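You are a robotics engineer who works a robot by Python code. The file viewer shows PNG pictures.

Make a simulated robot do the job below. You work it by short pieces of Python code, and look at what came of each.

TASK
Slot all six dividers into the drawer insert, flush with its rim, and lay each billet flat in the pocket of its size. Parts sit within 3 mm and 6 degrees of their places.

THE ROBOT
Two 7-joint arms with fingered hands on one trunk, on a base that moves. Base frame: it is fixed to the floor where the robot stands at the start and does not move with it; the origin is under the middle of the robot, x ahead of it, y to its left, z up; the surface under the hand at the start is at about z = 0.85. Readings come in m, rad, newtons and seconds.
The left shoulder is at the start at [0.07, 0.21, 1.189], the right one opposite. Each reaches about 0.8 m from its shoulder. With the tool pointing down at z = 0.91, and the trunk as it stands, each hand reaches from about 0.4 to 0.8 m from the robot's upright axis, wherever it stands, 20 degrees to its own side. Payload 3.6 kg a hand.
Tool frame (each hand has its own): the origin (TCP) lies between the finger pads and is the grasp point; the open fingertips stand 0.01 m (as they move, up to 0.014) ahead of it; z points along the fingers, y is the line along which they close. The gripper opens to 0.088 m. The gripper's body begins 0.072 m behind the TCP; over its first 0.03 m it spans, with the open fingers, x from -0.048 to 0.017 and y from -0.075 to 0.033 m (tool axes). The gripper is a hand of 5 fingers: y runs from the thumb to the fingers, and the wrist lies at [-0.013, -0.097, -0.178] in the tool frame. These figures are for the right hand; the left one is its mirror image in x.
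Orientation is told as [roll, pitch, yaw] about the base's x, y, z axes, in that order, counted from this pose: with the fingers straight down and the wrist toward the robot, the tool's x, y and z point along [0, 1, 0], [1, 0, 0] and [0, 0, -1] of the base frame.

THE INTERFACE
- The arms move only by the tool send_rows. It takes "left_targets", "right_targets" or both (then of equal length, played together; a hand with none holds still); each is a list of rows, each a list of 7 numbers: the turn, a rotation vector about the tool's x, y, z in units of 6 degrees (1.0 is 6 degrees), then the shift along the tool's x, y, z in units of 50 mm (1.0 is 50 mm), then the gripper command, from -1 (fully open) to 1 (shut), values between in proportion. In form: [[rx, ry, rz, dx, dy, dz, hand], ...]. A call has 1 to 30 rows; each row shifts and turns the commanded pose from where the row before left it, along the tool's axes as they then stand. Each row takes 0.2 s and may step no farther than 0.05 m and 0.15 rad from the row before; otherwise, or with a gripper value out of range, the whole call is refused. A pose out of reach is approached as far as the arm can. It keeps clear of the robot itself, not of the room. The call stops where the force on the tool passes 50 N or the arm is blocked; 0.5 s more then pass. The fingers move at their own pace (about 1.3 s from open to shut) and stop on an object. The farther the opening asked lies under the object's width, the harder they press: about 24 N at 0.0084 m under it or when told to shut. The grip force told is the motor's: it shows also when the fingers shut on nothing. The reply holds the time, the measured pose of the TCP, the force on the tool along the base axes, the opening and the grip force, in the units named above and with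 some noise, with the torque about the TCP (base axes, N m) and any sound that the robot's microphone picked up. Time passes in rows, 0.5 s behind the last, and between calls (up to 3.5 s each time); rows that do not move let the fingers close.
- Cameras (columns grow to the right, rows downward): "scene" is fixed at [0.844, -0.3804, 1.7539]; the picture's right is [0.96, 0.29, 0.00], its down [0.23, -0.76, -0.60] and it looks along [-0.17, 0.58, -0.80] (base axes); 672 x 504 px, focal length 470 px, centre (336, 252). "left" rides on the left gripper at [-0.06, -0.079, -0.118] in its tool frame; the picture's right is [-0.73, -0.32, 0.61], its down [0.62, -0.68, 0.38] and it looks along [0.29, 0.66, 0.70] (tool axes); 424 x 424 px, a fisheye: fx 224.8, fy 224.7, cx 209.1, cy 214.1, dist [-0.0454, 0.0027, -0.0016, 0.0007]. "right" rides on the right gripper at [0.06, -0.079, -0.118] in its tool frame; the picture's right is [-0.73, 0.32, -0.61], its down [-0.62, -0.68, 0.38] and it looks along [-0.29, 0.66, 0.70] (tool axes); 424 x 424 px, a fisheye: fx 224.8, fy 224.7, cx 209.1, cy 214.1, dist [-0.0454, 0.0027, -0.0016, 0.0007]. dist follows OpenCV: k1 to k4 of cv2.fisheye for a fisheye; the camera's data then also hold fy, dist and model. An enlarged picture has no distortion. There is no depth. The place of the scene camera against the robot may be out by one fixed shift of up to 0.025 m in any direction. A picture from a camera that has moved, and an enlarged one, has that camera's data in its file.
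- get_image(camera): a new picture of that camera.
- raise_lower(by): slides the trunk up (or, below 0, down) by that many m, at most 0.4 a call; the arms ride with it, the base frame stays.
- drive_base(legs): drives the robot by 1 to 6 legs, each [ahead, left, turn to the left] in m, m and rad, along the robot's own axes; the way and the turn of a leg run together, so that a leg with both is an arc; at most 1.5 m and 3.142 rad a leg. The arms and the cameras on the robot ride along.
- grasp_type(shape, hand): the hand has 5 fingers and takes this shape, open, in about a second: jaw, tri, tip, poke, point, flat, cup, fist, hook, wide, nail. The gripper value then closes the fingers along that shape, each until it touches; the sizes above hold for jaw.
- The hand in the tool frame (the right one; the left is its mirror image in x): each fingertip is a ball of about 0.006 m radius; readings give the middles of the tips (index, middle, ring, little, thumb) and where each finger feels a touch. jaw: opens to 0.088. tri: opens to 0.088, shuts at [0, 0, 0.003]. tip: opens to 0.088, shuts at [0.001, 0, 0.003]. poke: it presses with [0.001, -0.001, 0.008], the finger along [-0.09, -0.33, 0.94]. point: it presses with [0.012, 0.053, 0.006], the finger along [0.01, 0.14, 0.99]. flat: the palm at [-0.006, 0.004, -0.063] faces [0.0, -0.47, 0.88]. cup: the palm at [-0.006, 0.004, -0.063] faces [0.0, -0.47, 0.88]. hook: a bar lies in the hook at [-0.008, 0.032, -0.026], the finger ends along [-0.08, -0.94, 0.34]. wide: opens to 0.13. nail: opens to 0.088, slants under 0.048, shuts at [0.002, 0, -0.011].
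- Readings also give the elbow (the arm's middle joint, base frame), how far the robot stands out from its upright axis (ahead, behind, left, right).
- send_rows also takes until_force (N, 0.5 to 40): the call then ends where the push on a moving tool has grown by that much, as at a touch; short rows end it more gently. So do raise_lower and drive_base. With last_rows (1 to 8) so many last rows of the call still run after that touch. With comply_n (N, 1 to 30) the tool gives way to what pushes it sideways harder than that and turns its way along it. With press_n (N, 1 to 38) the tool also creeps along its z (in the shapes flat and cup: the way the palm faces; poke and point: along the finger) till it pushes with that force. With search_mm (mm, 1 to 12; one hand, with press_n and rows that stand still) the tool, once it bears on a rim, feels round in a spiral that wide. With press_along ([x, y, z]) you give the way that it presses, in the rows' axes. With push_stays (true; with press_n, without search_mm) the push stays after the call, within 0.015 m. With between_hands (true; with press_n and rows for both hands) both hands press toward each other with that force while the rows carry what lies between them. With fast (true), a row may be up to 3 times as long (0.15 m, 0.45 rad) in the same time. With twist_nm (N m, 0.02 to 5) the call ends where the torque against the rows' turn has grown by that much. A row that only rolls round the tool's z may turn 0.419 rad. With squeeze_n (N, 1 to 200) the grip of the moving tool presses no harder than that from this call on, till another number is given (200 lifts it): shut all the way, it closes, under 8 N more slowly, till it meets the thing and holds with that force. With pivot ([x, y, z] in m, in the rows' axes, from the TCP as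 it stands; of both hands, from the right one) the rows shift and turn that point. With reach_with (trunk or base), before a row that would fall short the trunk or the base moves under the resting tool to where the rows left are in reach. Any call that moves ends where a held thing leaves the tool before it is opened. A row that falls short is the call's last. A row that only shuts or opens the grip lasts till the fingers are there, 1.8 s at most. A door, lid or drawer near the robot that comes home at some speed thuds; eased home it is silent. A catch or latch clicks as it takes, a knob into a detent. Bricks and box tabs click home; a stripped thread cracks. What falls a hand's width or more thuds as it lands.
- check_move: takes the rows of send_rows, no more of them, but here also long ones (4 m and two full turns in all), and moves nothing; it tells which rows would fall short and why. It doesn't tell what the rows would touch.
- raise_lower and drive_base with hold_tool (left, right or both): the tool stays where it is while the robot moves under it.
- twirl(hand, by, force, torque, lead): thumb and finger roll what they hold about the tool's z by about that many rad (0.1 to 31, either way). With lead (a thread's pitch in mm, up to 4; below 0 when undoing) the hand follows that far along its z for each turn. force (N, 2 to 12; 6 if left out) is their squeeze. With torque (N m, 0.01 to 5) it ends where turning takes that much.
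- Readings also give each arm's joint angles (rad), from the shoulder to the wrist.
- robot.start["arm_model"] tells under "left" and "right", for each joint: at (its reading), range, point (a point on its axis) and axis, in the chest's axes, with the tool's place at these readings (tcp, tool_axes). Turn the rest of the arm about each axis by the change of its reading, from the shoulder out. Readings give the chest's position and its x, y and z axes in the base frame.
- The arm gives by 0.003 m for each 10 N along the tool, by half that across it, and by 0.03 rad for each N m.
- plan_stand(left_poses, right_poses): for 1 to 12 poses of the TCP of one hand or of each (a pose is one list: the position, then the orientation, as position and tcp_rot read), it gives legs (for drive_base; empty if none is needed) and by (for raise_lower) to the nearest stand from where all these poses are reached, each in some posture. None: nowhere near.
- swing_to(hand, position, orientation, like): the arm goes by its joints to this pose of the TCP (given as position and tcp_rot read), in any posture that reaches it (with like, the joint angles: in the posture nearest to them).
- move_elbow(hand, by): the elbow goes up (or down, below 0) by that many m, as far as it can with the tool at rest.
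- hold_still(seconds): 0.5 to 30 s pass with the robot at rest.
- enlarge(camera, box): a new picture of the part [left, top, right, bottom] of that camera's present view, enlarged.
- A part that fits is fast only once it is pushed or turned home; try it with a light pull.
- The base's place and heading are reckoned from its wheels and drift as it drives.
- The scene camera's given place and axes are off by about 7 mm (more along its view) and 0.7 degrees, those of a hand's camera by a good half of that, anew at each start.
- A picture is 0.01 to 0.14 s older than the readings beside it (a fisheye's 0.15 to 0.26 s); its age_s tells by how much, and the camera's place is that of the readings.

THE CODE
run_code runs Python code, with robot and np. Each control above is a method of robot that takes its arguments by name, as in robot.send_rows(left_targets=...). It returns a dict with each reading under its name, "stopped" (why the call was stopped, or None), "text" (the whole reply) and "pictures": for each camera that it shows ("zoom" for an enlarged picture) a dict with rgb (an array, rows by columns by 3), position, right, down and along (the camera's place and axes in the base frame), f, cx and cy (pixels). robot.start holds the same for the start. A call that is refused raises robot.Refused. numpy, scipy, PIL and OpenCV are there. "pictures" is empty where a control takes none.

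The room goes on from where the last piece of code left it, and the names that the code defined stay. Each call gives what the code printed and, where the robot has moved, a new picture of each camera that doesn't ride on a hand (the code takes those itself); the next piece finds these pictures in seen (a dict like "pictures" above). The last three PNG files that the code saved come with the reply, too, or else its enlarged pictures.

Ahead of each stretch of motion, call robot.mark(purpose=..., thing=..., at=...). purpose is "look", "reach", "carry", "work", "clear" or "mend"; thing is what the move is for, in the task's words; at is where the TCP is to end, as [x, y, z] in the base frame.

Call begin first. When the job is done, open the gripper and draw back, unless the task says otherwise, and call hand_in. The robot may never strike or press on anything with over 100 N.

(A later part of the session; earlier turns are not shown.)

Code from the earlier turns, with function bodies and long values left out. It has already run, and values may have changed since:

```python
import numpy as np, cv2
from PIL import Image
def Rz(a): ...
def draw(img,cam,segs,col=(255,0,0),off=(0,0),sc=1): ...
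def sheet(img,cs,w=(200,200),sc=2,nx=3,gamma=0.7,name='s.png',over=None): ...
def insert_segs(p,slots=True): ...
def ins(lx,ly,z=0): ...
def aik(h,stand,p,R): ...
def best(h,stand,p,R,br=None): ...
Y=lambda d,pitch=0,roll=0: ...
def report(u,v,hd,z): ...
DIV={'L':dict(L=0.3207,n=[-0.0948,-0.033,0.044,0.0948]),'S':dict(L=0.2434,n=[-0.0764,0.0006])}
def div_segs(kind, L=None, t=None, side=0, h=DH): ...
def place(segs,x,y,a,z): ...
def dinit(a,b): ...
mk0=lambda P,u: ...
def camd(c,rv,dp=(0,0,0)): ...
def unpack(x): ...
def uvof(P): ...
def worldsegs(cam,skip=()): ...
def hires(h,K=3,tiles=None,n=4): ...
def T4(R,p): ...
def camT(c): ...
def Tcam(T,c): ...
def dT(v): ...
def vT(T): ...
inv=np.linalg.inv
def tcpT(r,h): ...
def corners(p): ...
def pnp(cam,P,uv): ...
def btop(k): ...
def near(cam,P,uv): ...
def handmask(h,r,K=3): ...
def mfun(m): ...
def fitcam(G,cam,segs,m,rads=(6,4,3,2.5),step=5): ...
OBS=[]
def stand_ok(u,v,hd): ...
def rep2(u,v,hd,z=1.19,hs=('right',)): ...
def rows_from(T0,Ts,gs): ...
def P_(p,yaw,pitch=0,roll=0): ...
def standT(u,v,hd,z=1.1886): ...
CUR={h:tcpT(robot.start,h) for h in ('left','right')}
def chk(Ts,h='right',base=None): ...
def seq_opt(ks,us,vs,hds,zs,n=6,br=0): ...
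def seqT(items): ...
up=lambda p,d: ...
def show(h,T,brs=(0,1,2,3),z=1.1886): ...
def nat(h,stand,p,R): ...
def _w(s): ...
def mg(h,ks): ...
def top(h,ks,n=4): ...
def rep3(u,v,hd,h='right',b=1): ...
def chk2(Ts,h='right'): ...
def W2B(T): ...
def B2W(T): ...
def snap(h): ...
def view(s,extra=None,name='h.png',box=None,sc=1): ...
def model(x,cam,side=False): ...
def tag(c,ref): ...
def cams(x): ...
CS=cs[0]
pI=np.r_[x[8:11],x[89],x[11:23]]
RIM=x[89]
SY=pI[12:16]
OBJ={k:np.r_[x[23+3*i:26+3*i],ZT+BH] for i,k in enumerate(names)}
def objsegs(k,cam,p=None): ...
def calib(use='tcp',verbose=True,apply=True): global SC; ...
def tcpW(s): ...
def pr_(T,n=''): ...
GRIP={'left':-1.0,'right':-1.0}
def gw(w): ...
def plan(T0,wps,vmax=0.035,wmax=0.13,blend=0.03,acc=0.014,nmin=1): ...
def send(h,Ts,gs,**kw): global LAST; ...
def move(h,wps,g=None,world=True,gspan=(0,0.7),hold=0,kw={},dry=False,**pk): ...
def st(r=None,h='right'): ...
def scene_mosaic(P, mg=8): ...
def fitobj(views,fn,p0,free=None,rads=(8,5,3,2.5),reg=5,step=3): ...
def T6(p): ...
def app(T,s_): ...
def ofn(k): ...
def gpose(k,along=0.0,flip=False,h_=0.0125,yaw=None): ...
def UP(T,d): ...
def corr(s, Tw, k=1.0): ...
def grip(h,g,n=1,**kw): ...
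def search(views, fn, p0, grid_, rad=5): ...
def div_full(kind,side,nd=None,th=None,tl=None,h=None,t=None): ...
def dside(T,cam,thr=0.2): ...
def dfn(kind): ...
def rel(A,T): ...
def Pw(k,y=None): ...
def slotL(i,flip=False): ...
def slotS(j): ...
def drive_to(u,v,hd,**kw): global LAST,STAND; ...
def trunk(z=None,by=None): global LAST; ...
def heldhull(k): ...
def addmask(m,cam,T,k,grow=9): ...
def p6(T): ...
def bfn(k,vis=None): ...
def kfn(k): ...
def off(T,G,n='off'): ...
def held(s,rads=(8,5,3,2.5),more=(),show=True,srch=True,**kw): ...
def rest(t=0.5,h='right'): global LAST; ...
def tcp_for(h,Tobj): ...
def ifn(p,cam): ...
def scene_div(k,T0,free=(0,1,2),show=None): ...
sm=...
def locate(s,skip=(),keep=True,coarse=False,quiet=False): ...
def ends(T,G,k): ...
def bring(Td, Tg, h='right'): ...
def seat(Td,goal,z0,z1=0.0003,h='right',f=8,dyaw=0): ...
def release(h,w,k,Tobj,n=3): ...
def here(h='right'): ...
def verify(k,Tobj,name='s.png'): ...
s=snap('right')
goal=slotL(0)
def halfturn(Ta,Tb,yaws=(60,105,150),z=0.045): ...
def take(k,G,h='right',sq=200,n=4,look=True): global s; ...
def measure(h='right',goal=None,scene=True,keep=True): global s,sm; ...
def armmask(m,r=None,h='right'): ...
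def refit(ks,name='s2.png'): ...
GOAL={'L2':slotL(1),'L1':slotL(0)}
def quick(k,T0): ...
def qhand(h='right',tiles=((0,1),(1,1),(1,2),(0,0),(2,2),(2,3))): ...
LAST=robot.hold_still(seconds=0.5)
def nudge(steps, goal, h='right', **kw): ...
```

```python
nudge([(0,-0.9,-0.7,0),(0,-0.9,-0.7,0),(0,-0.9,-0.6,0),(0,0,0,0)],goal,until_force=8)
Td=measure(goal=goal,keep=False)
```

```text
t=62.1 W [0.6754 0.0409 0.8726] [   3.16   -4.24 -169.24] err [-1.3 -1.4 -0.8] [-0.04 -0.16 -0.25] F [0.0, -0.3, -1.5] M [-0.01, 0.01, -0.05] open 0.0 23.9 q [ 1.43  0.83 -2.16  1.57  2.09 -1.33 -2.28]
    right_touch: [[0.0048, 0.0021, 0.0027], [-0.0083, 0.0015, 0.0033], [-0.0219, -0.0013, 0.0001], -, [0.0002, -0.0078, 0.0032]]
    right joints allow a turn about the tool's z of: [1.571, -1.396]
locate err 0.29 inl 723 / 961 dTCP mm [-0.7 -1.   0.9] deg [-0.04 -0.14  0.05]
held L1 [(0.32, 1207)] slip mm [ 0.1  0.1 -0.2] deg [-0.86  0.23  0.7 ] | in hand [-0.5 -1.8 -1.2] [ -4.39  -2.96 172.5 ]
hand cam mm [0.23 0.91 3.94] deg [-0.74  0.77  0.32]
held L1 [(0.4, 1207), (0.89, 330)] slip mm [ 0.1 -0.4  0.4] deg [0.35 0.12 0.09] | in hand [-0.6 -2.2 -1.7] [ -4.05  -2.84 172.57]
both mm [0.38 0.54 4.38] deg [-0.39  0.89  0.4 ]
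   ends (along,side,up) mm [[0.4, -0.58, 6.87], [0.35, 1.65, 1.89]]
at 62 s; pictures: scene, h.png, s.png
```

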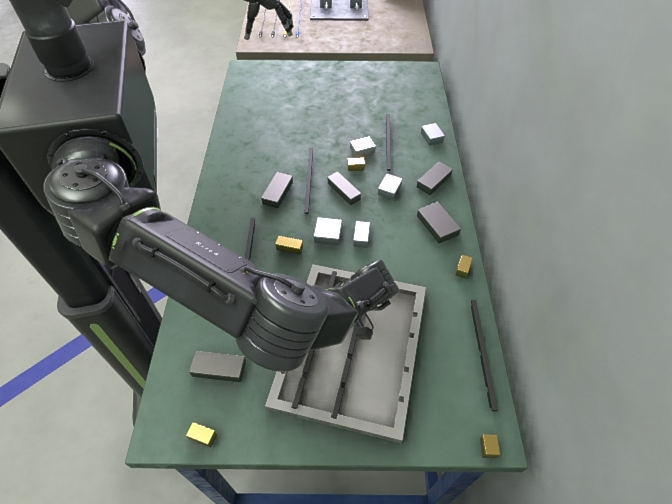

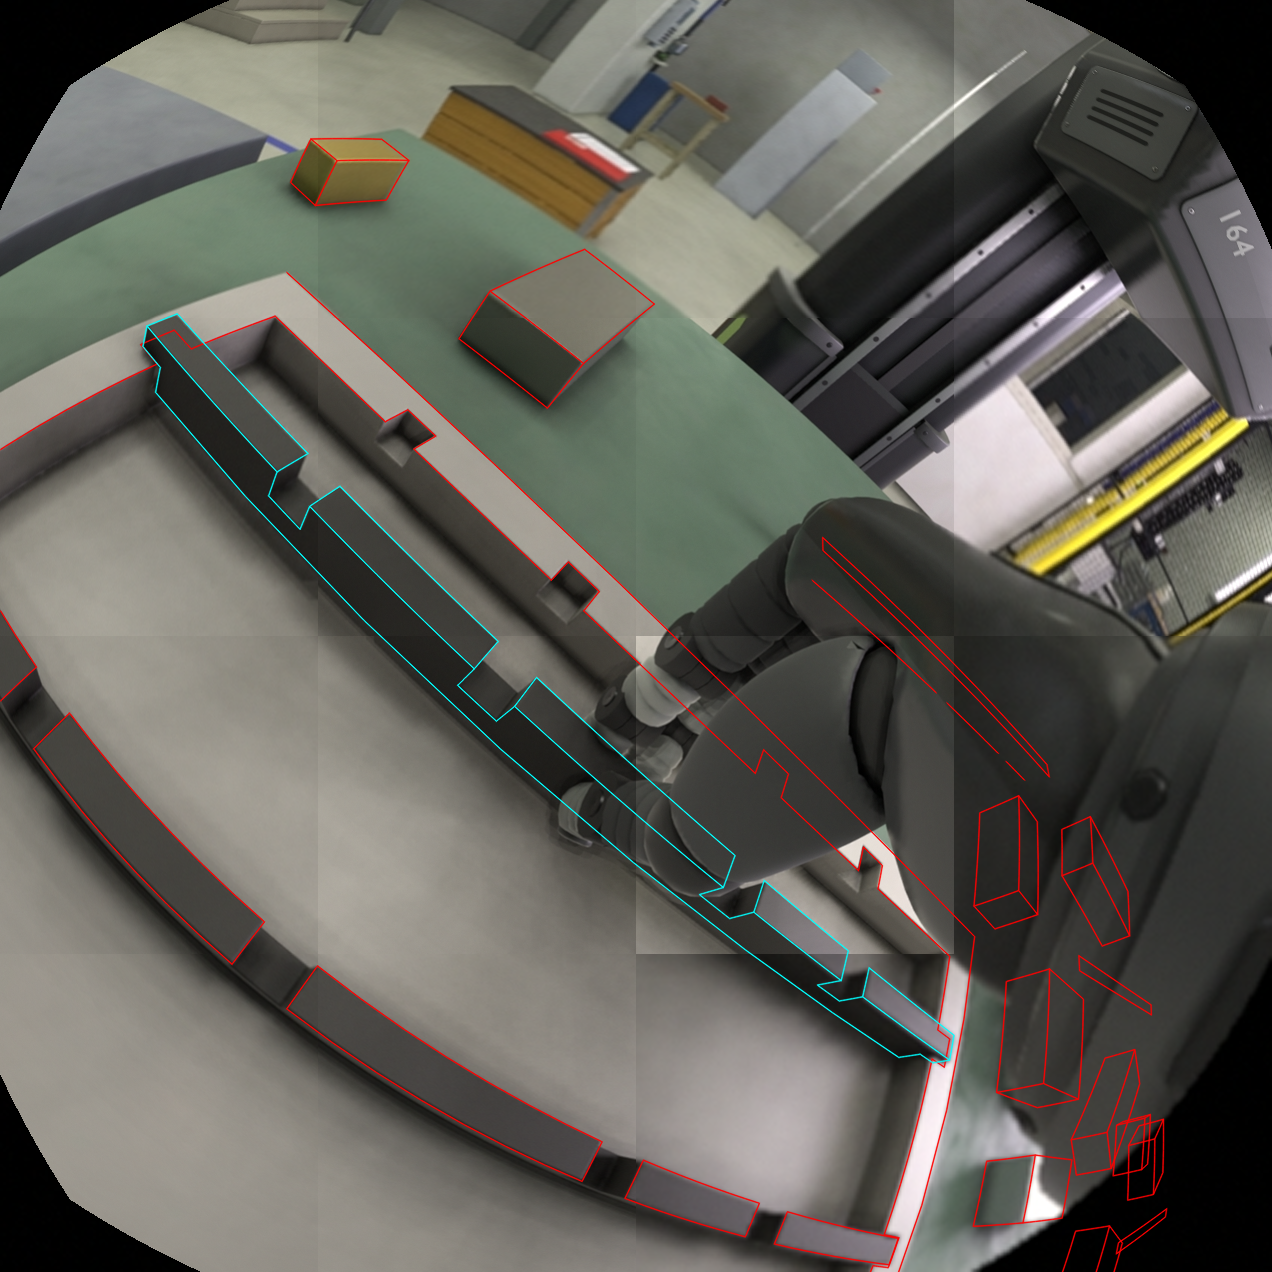

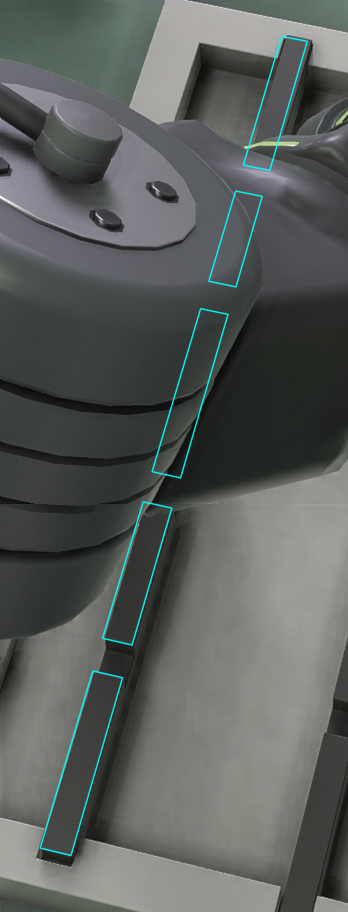

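```python
def endview(sm,G,k,name='e.png',over=None):
    L=DIV[k[0]]['L']; cs=CS.proj(app(G,np.array([[-L/2,0,0],[L/2,0,0]])))
    sheet(sm['im'],cs,w=(110,110),sc=5,nx=2,gamma=0.7,name=name,over=lambda a,o_,sc: draw(a,CS,insert_segs(pI),off=o_,sc=sc))
endview(sm,goal,'L1')
Image.fromarray(cv2.resize((255*(s['im'][270:470,90:290]/255.)**0.7).astype(np.uint8),None,fx=4,fy=4,interpolation=cv2.INTER_CUBIC)).save('e2.png')
```

```text
at 62 s; pictures: e.png, e2.png
```

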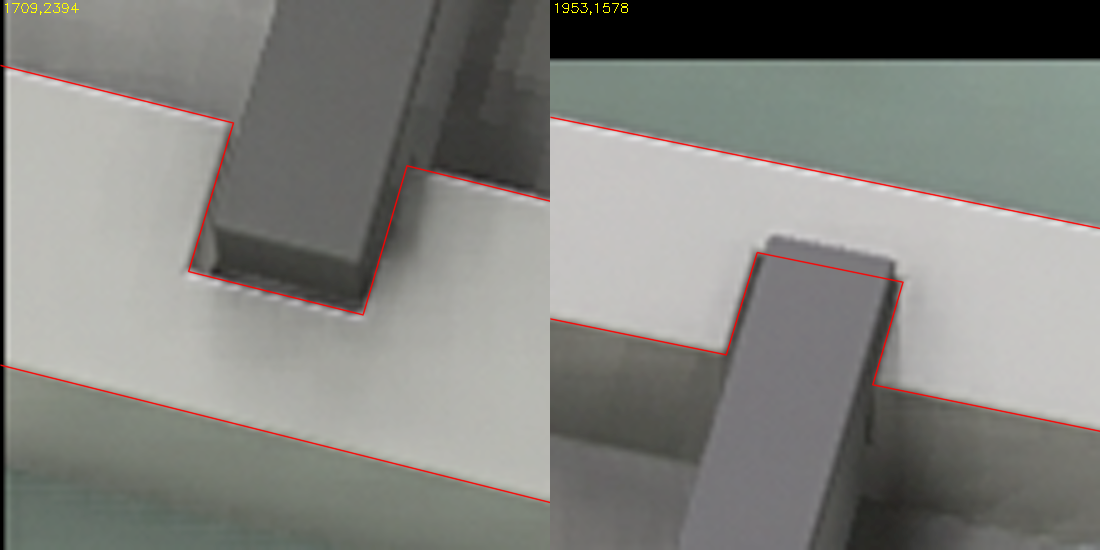

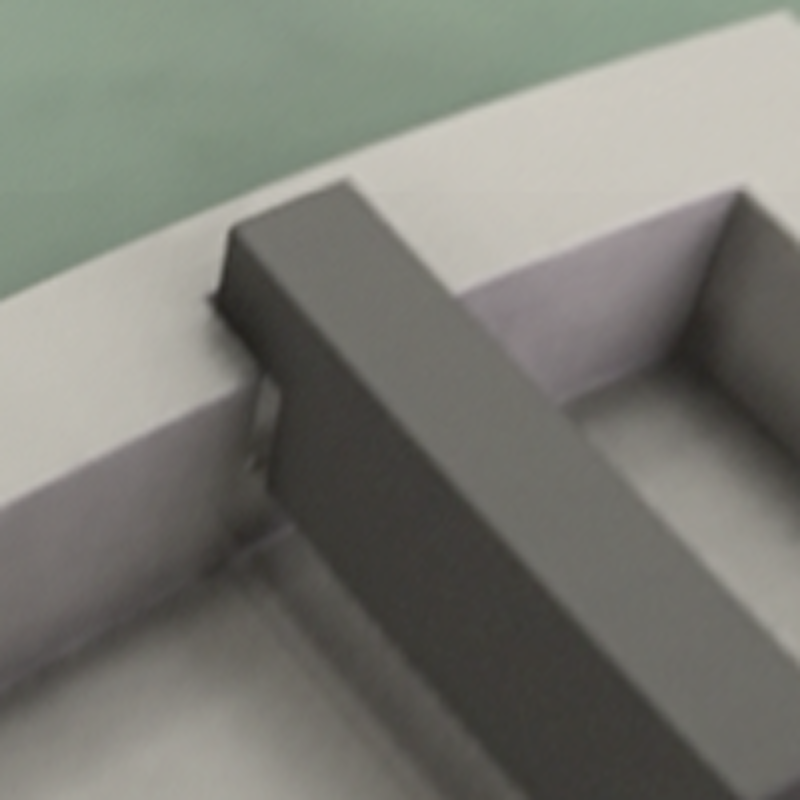

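```python
nudge([(0,0.3,-0.8,-0.2),(0,0,-1.3,-0.2),(0,0,-1.3,0),(0,0,-1.0,0),(0,0,0,0)],goal,until_force=8)
Td=measure(goal=goal,keep=False); endview(sm,goal,'L1')
```

```text
t=63.3 W [0.6744 0.0411 0.8692] [   3.16   -4.24 -169.18] err [-2.  -1.2  0.2] [-0.04 -0.16  0.21] F [0.2, -1.1, 0.3] M [0.03, -0.01, -0.01] open 0.0 24.7 q [ 1.42  0.82 -2.16  1.56  2.09 -1.32 -2.28]
    right_touch: [[0.0053, 0.0012, 0.0039], [-0.0076, 0.0007, 0.0027], [-0.0215, -0.0006, 0.0], -, [0.0001, -0.0085, 0.0031]]
    right joints allow a turn about the tool's z of: [1.571, -1.396]
locate err 0.28 inl 725 / 980 dTCP mm [ 0.5 -1.1  0. ] deg [-0.03 -0.17  0.01]
held L1 [(0.44, 1213)] slip mm [-0.1  0.3 -0.4] deg [-0.65 -0.88 -0.1 ] | in hand [-0.6 -1.9 -1.2] [ -4.69  -3.72 172.54]
hand cam mm [ 0.33  0.74 -0.32] deg [-1.07  0.01  0.32]
held L1 [(0.51, 1207), (0.58, 340)] slip mm [ 0.1 -0.3  0.4] deg [0.16 0.   0.  ] | in hand [-0.6 -2.2 -1.6] [ -4.53  -3.71 172.54]
both mm [0.4  0.43 0.07] deg [-0.91  0.01  0.33]
   ends (along,side,up) mm [[0.4, -0.48, 0.11], [0.4, 1.34, 0.03]]
at 63 s; pictures: scene, h.png, s.png, e.png
```

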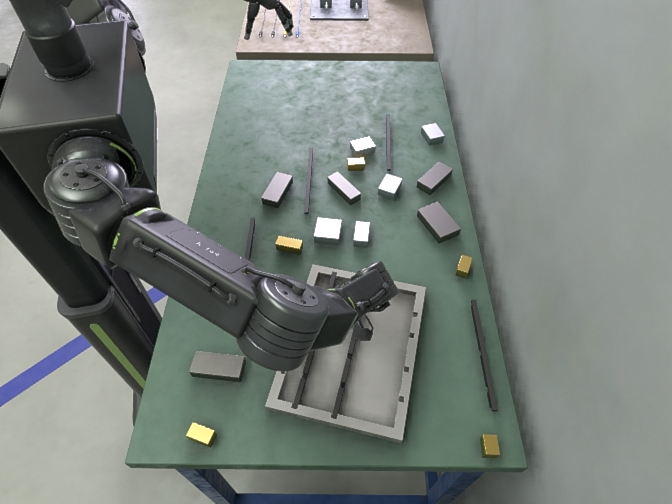

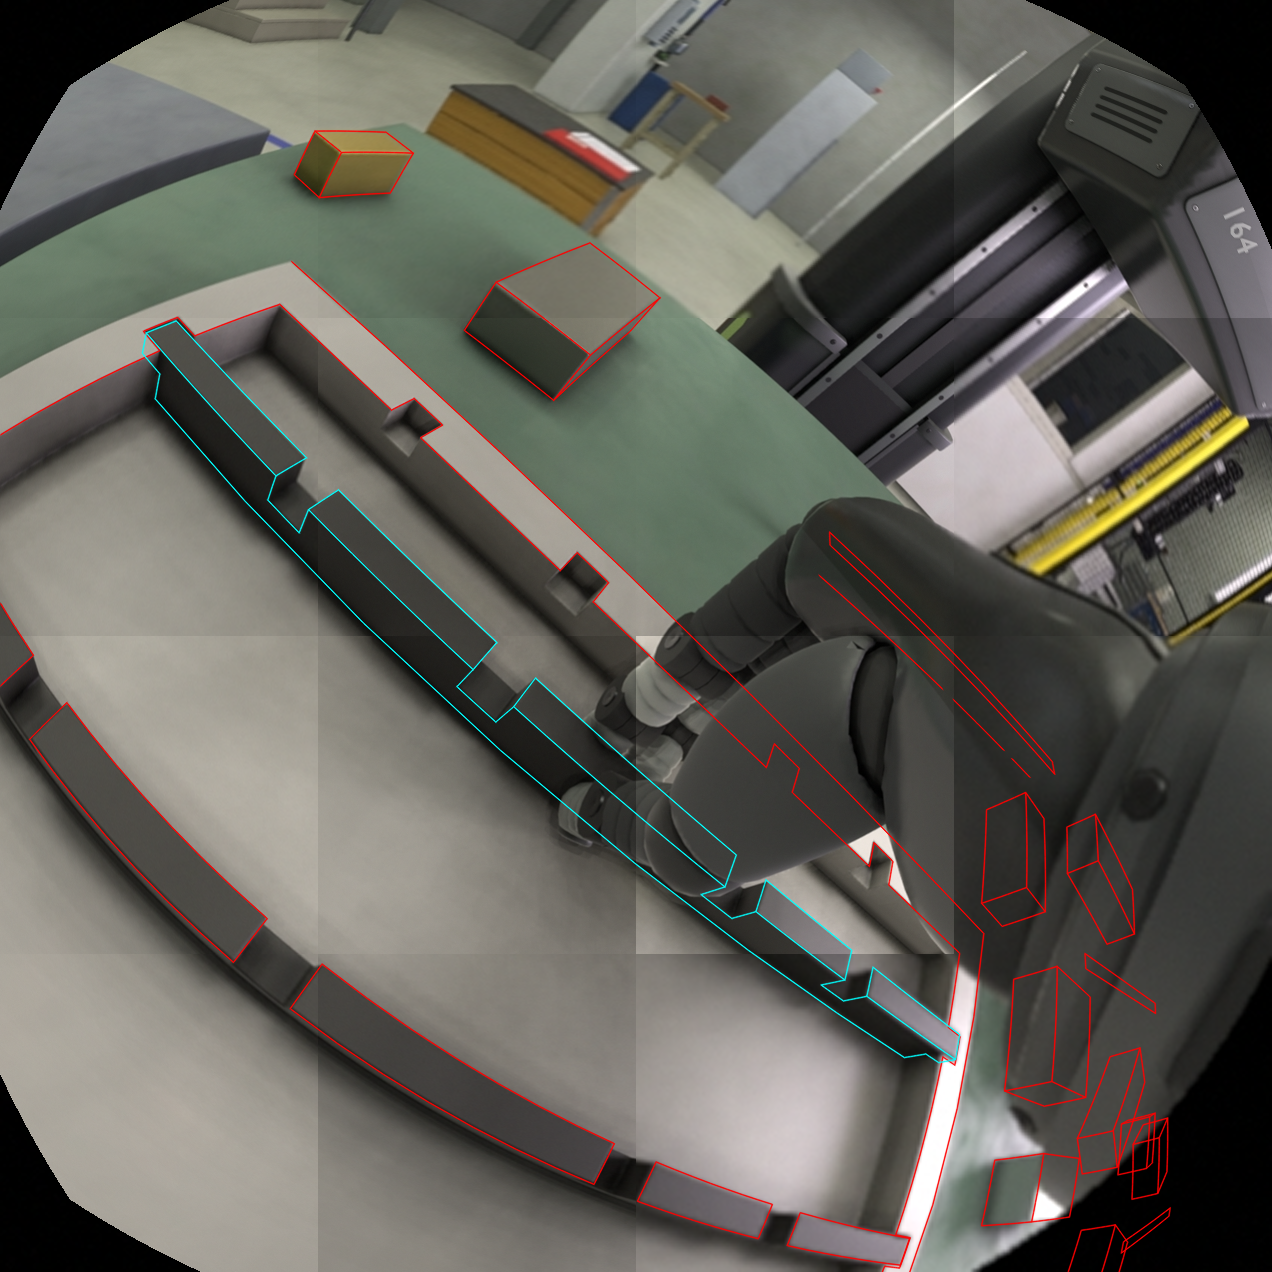

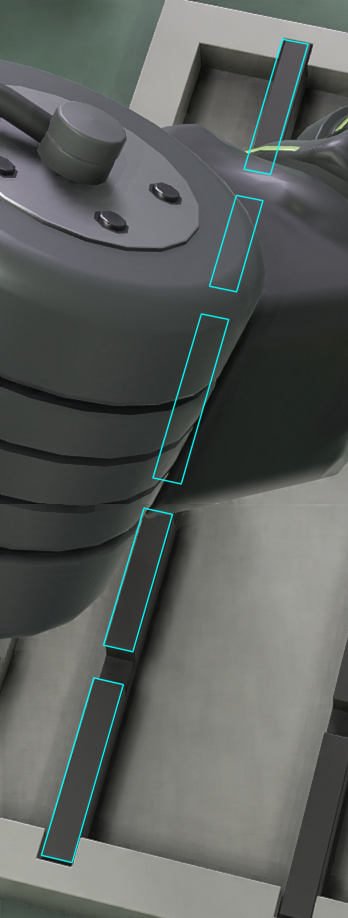

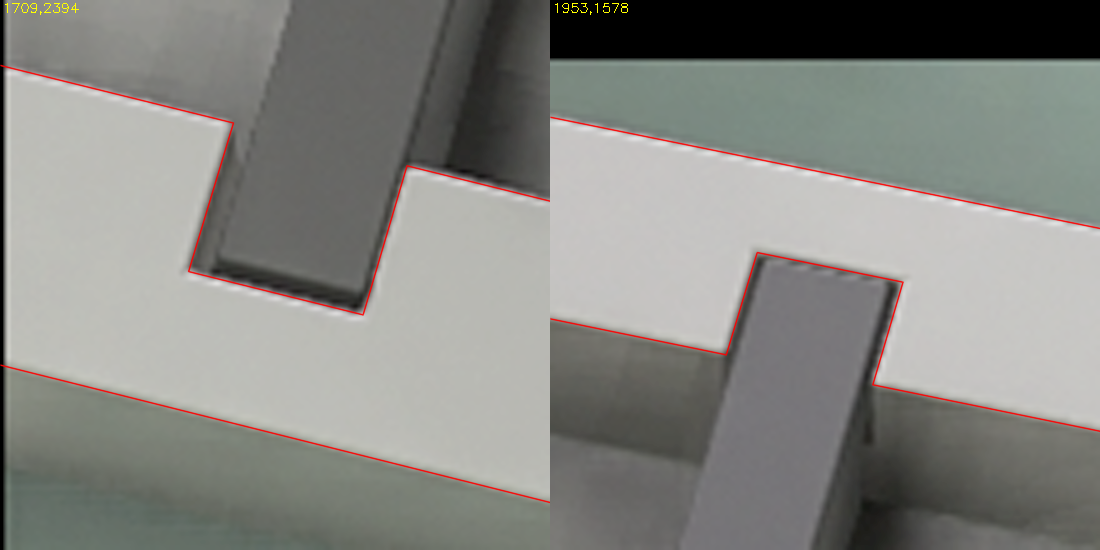

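```python
robot.mark(purpose='clear',thing='far long divider',at=UP(CUR['right'],0.05)[:3,3].tolist())
release('right',0.02,'L1',T6(p6(goal)[:4]))
Tm=P_(here()[:3,3]+[0.10,0.02,0.075],120)
move('right',[UP(here(),0.035),P_(here()[:3,3]+[0.02,0,0.06],175),Tm],vmax=0.04,wmax=0.14,acc=0.016,blend=0.02)
LAST=robot.grasp_type(shape='tri',hand='right'); GRIP['right']=-1.0; st(); print(LAST['right_fingertips'],LAST['right_shape'])
_=refit(['L1','L2'])
```

```text
t=64.9 W [0.6748 0.0411 0.8688] [   3.05   -4.29 -169.12] err [-1.6 -1.2 -0.2] [ 0.06 -0.08  0.26] F [1.8, 0.2, 0.7] M [-0.02, 0.03, 0.01] open 0.0203 0.0 q [ 1.42  0.82 -2.16  1.56  2.09 -1.32 -2.28]
    right_touch: [-, [-0.0092, 0.0328, -0.0016], -, -, -]
    right joints allow a turn about the tool's z of: [1.571, -1.396]
t=68.0 W [0.7757 0.0609 0.944 ] [  0.09  -0.06 120.16] err [-0.7 -1.4  0. ] [0.01 0.11 0.16] F [0.1, -0.1, 0.0] M [-0.02, -0.01, -0.02] open 0.0213 0.0 q [ 1.59  1.14 -2.09  1.6   2.32 -0.9  -1.56]
    right joints allow a turn about the tool's z of: [0.698, -1.571]
t=68.9 W [0.7757 0.0608 0.944 ] [  0.09  -0.06 120.16] err [-0.7 -1.5  0. ] [0.01 0.11 0.16] F [0.9, 0.7, 0.4] M [-0.01, 0.01, 0.02] open 0.0823 0.2 q [ 1.59  1.14 -2.09  1.6   2.32 -0.9  -1.56]
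[[0.007, 0.0486, 0.0035], [-0.0074, 0.0493, 0.0037], [-0.0209, -0.0068, -0.0423], [-0.0303, -0.0069, -0.0469], [0.0006, -0.0502, 0.0013]] tri
insert shift [-0.06  0.06 -0.    0.  ] [(0.09, 1573)]
L1 [(0.52, 273)] mm [ 0.6  -0.53  0.  ] deg [0.   0.   0.01]
L2 [(0.51, 319)] mm [0.68 0.07 0.  ] deg [0.   0.   0.27]
at 69 s; pictures: scene, s2.png
```

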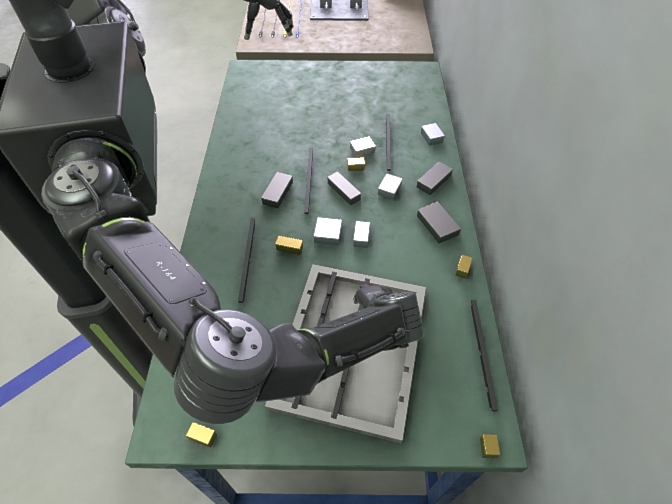

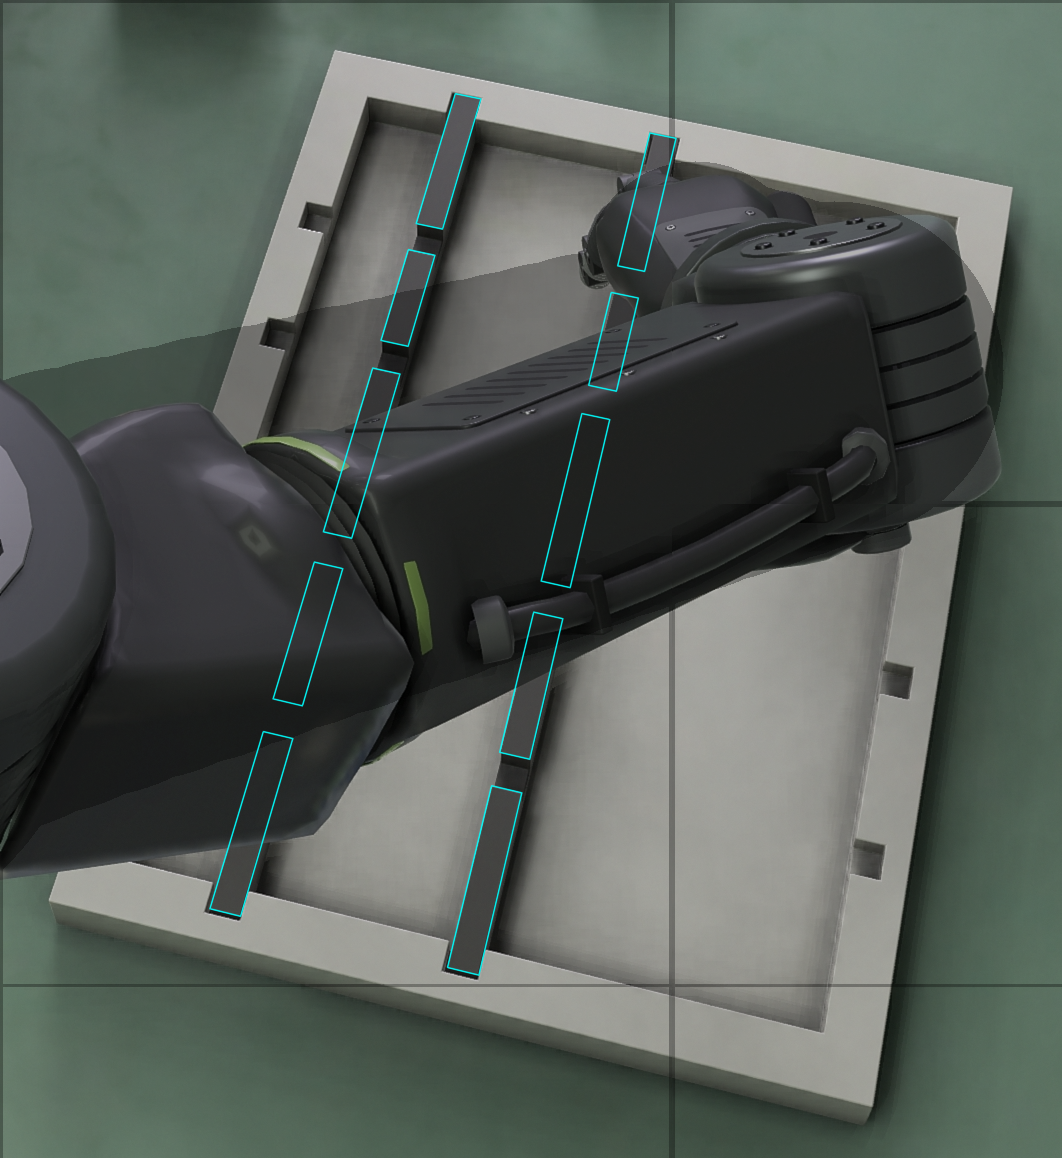

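```python
def curstand():
    x,y,th=LAST['robot x, y, heading']; return T4(Rz(th),[x,y,LAST['chest position'][2]-1.1886])
def via(u,v,hd,z,T): return curstand()@inv(standT(u,v,hd,z))@T
Sw=B2W(curstand()); print('stand now',uvof(Sw[:3,3]),np.degrees(np.arctan2(Sw[1,0],Sw[0,0])),LAST['chest position'])
def placeS(j,yaw,g,dy=0): return P_(ins(g,SY[j],RIM-0.002),np.degrees(pI[2])+yaw+dy)
G4=gpose('S4',-0.02,h_=0.0135); pr_(G4)
pre=[W2B(UP(G4,0.05)),W2B(G4),W2B(UP(G4,0.06))]; print(chk2(pre))
for u,v,hd in [(-0.06,0.66,30),(-0.03,0.66,16),(-0.08,0.7,35),(-0.08,0.62,35),(-0.15,0.62,20),(-0.2,0.6,10)]:
    for z in (1.28,1.36):
        for j in (0,1):
            T=placeS(j,-90,-0.02); mid=P_(UP(T,0.06)[:3,3]+[0.06,0.1,0],-40)
            t=chk2(pre+[via(u,v,hd,z,x_) for x_ in (mid,UP(T,0.04),T,placeS(j,-90,-0.02,-6))]); print(u,v,hd,z,j,t[:110])
```

```text
stand now [-0.071   0.4173] 29.576900728229067 [0.2298, 0.0763, 1.2747]
 [1.0214 0.0867 0.8635] [ 0.    0.   16.24]
every row is in reach
-0.06 0.66 30 1.28 0 every row is in reach
-0.06 0.66 30 1.28 1 every row is in reach
-0.06 0.66 30 1.36 0 every row is in reach
-0.06 0.66 30 1.36 1 every row is in reach
-0.03 0.66 16 1.28 0 every row is in reach
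-0.03 0.66 16 1.28 1 every row is in reach
-0.03 0.66 16 1.36 0 every row is in reach
-0.03 0.66 16 1.36 1 every row is in reach
-0.08 0.7 35 1.28 0 every row is in reach
-0.08 0.7 35 1.28 1 every row is in reach
-0.08 0.7 35 1.36 0 every row is in reach
-0.08 0.7 35 1.36 1 every row is in reach
-0.08 0.62 35 1.28 0 every row is in reach
-0.08 0.62 35 1.28 1 SHORT: row 5 (row 5: joint 3, 6 at its end ; short by 0.015 m and 0.105 rad; another posture of the arm reache
-0.08 0.62 35 1.36 0 every row is in reach
-0.08 0.62 35 1.36 1 every row is in reach
-0.15 0.62 20 1.28 0 every row is in reach
-0.15 0.62 20 1.28 1 every row is in reach
-0.15 0.62 20 1.36 0 every row is in reach
-0.15 0.62 20 1.36 1 every row is in reach
-0.2 0.6 10 1.28 0 SHORT: row 7 (row 7: the arm is stretched; short by 0.001 m and 0.07 rad; the last pose is in reach with the t
-0.2 0.6 10 1.28 1 SHORT: row 7 (row 7: the arm is stretched; short by 0.001 m and 0.07 rad; the last pose is in reach with the t
-0.2 0.6 10 1.36 0 SHORT: row 4, 5, 6, 7 (row 4: the arm is stretched; short by 0.005 m and 0.017 rad; the last pose is in reach 
-0.2 0.6 10 1.36 1 SHORT: row 4, 5, 6, 7 (row 4: the arm is stretched; short by 0.019 m and 0.07 rad; the last pose is in reach w
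at 69 s; pictures: scene
```

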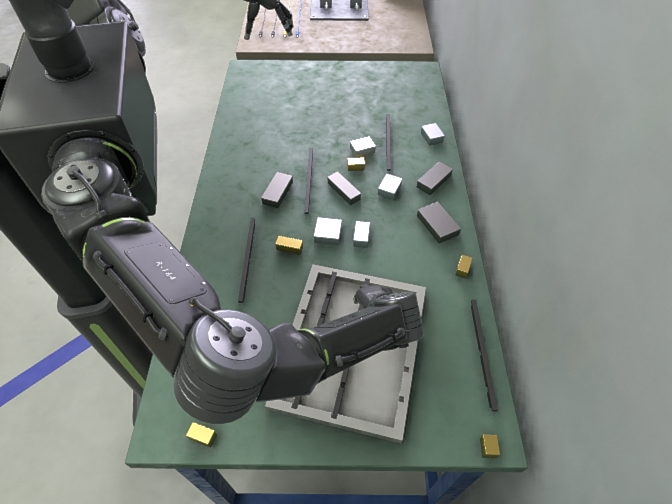

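```python
def reach(k,G,w,name,pre=(),h='right',d=0.018,top=0.05,gspan=(0,0.6),**pk):
    global s
    robot.mark(purpose='reach',thing=name,at=W2B(G)[:3,3].tolist())
    pk={**dict(vmax=0.04,wmax=0.14,acc=0.013,blend=0.025),**pk}
    wps=[*pre,UP(G,top),UP(G,d)]; Ts=plan(CUR[h],[W2B(T) for T in wps],**pk)
    t=chk2(Ts[::len(Ts)//28+1]+[Ts[-1],W2B(G)],h)
    if not t.startswith('every'): print(t); return False
    r=move(h,wps,g=gw(w),gspan=gspan,hold=1,**pk); print('   tips',r[h+'_fingertips'])
    s=snap(h); locate(s); view(s); pr_(tcpW(s),'cam'); pr_(G,'goal')
    p,e=fitobj([s],ofn(k),OBJ[k],[0,1,2]); print('object moved',((p-OBJ[k])*[1e3,1e3,57.3,0]).round(2),e); return True
reach('S4',G4,0.026,'far short divider',top=0.06)
```

```text
t=72.9 W [1.0204 0.0862 0.8807] [ 0.22  0.11 16.17] err [-1.  -0.5 -0.8] [ 0.19  0.16 -0.08] F [-0.1, -0.7, 0.7] M [0.01, 0.03, -0.05] open 0.0249 0.1 q [ 1.35  0.62 -2.11  0.73  1.56 -0.41  0.61]
    right joints allow a turn about the tool's z of: [0.873, 0.0]
   tips [[0.0078, 0.0178, 0.0041], [-0.007, 0.0195, 0.0023], [-0.0209, -0.0058, -0.0455], [-0.0313, -0.0067, -0.0516], [-0.0005, -0.0204, 0.0022]]
locate err 0.18 inl 394 / 422 dTCP mm [ 2.3 -0.5  2.5] deg [-0.08  0.49 -0.  ]
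cam [1.0227 0.0856 0.8831] [ 0.28  0.6  16.17]
goal [1.0214 0.0867 0.8635] [ 0.    0.   16.24]
object moved [ 0.03 -0.08  0.01  0.  ] [(0.16, 575)]
at 73 s; pictures: scene, h.png
```

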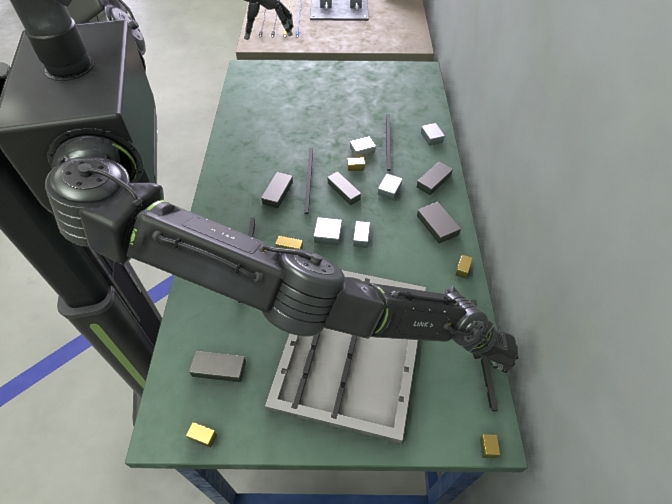

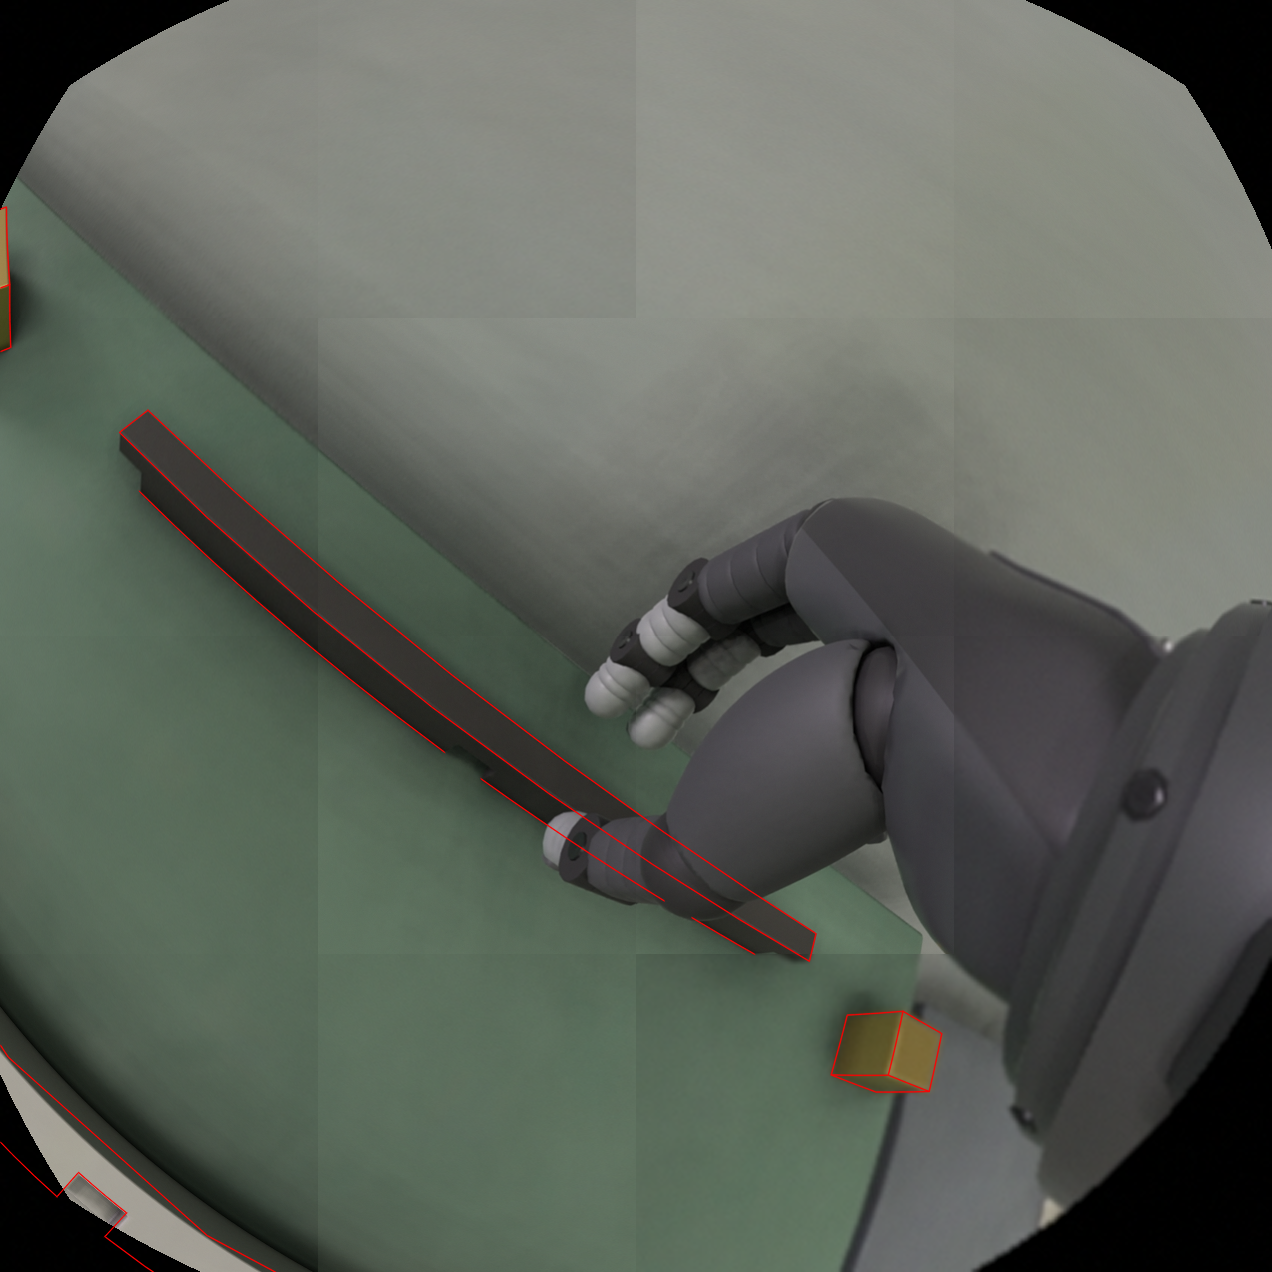

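```python
Td=take('S4',G4,sq=200); pr_(tcpW(s)); off(Td,T6(OBJ['S4']))
```

```text
t=74.6 W [1.019  0.0867 0.8625] [ 0.17 -0.75 16.17] err [-1.  -1.1  0.6] [ 0.47 -0.02 -0.15] F [0.4, -0.4, -0.9] M [-0.02, -0.02, 0.0] open 0.0249 0.0 q [ 1.3   0.59 -2.09  0.66  1.57 -0.37  0.6 ]
    right joints allow a turn about the tool's z of: [0.0, 0.0]
t=76.6 W [1.0185 0.0867 0.8625] [ 0.22 -0.75 16.17] err [-1.5 -1.   0.6] [ 0.53 -0.01 -0.15] F [-0.6, -0.8, 0.3] M [0.0, 0.01, -0.01] open 0.0018 23.9 q [ 1.3   0.59 -2.09  0.67  1.56 -0.37  0.61]
    right_touch: [[0.0068, 0.0028, 0.0047], [-0.0083, 0.0042, 0.0036], -, -, [-0.001, -0.0055, 0.002]]
    right joints allow a turn about the tool's z of: [0.0, 0.0]
   tips [[0.0082, 0.0062, 0.0039], [-0.009, 0.0084, 0.0028], [-0.02, -0.0064, -0.0521], [-0.03, -0.0071, -0.0579], [-0.0006, -0.0102, 0.0021]]
locate err 0.24 inl 64 / 74 dTCP mm [ 3.6 -2.1  4.7] deg [ 1.63  1.19 -0.02]
held S4 [(0.13, 938)] slip mm [-0.   2.7  1. ] deg [3.19 0.63 5.53] | in hand [20.  -2.7 -3. ] [3.21 0.48 5.54]
 [1.0221 0.0846 0.8672] [ 2.12 -0.06 16.14]
off mm [-2.32  2.48  5.41] deg [ 3.02 -1.49  5.48]
at 77 s; pictures: scene, h.png
```

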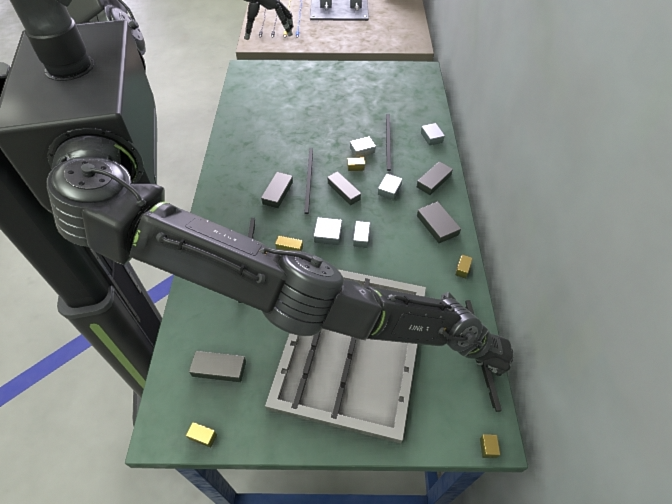

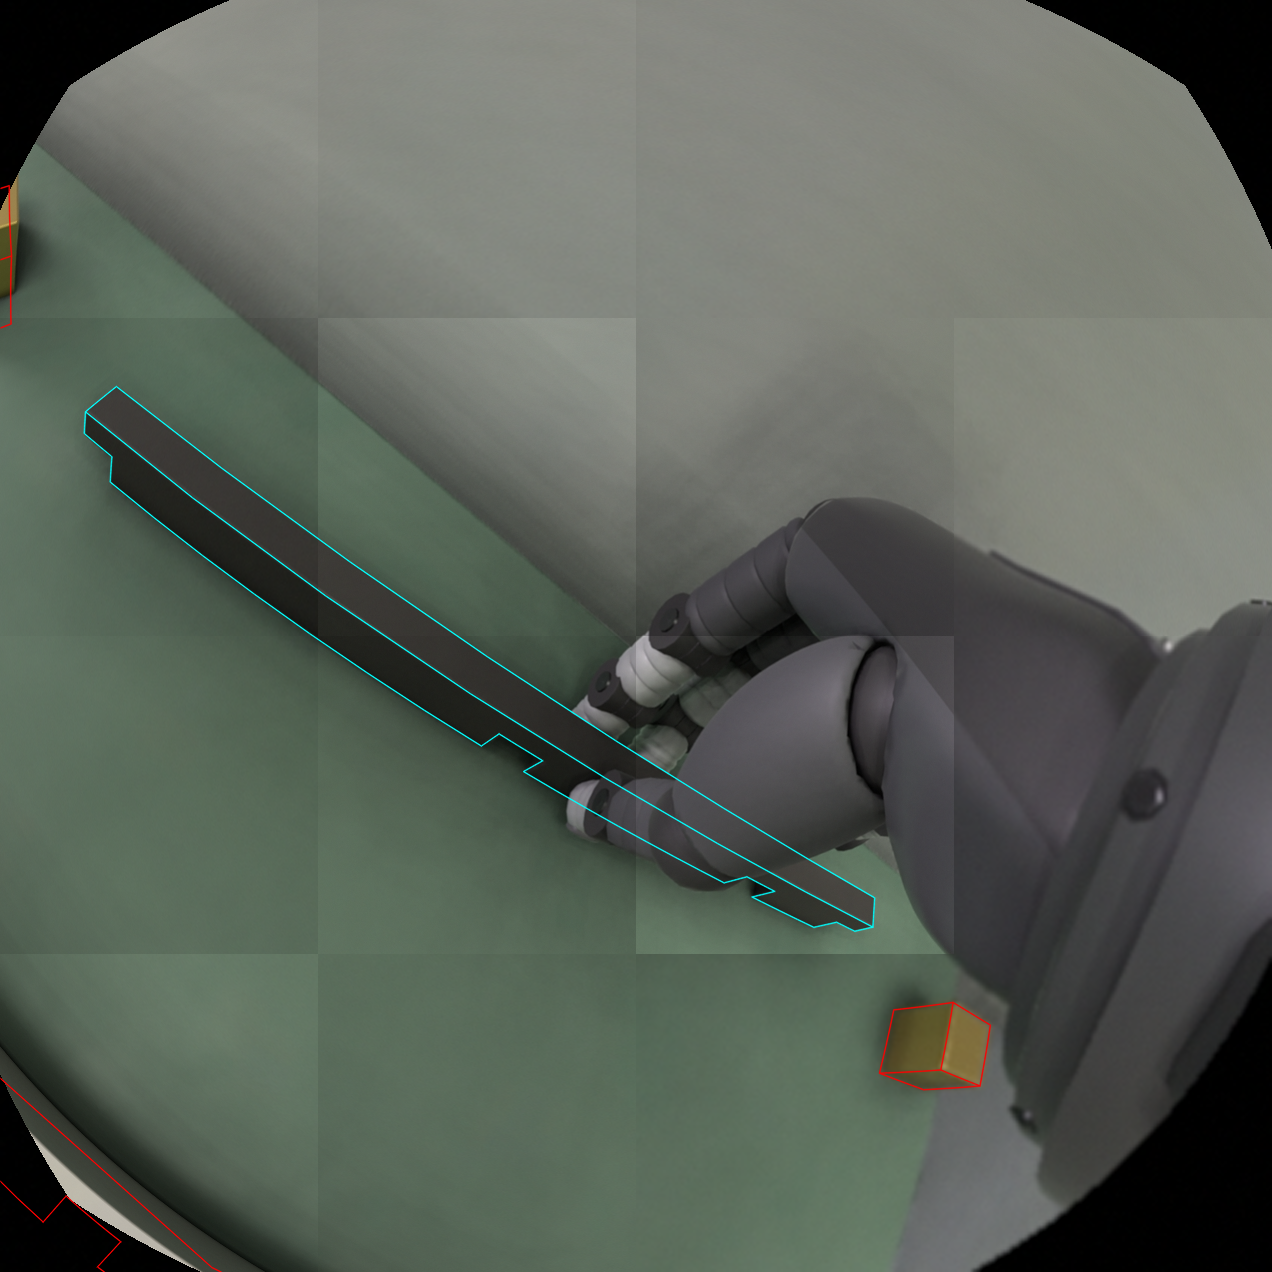

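```python
OBS.pop(); goal=slotS(0); GOAL['S4']=goal
robot.mark(purpose='carry',thing='far short divider',at=W2B(tcp_for('right',goal))[:3,3].tolist())
Tm=P_([0.90,0.0,0.945],-15)
w=[UP(here(),0.05),Tm]; t=chk2([W2B(x_) for x_ in w]); print(t)
if t.startswith('every'):
    move('right',w,vmax=0.03,wmax=0.1,acc=0.010,blend=0.025)
    if LAST['right_finger_force']>10:
        drive_to(-0.08,0.68,35)
        s=snap('right'); locate(s,coarse=True); Td=held(s); calib(verbose=1)
```

```text
every row is in reach
t=79.3 W [ 0.8979 -0.0024  0.9451] [  0.19   0.01 -14.83] err [-2.1 -2.4  0.1] [ 0.19 -0.04  0.17] F [1.5, 0.3, -0.7] M [0.0, -0.01, 0.0] open 0.0019 24.2 q [ 1.56  1.14 -2.06  1.74  0.74 -1.09  1.76]
    right_touch: [[0.0064, 0.0026, 0.0036], [-0.0083, 0.0036, 0.0032], -, -, [0.0005, -0.0072, 0.0024]]
    right joints allow a turn about the tool's z of: [1.396, -0.873]
leg [0.064 0.256 0.095] goal [0.148 0.325] 0.601
None [0.1499, 0.325, 0.606]
t=81.4 W [0.8213 0.3092 0.9428] [ 0.2   0.24 -9.27] err [0. 0. 0.] [ 0. -0. -0.] F [0.0, -0.4, -0.5] M [0.02, -0.02, -0.01] open 0.0019 23.9 q [ 1.56  1.14 -2.06  1.74  0.74 -1.09  1.76]
    right_touch: [[0.0059, 0.0035, 0.0036], [-0.0089, 0.0025, 0.003], -, -, [0.0008, -0.007, 0.0022]]
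locate err 0.46 inl 576 / 798 dTCP mm [0.5 7.  3.1] deg [-0.05 -0.11  0.02]
held S4 [(0.14, 964)] slip mm [-0.1 -1.8 -1. ] deg [-0.16  2.68 -5.32] | in hand [20.  -0.9 -1.9] [2.87 3.44 0.37]
tcp cost 25.9 Xr [-0.43 -0.09  0.05] [0.5 0.  2.3] tilt [0.05 0.01] z 0.9 scale -0.0071 stands [(np.float64(-0.4), 7.2, 12.4), (np.float64(0.48), 8.3, 22.4), (np.float64(0.53), 8.3, 27.8)]
[[-0.11 -0.02 -0.08  0.8  -1.5   0.48]
 [-0.06  0.04 -0.05 -0.52 -0.01 -1.09]
 [-0.04  0.02  0.02 -0.3  -0.1  -1.71]
 [ 0.03 -0.01  0.09 -0.24 -0.24  0.02]
 [-0.07  0.48  0.02  0.67  0.03  1.31]
 [-0.07 -0.13 -0.   -0.    0.    1.59]]
at 81 s; pictures: scene, h.png
```

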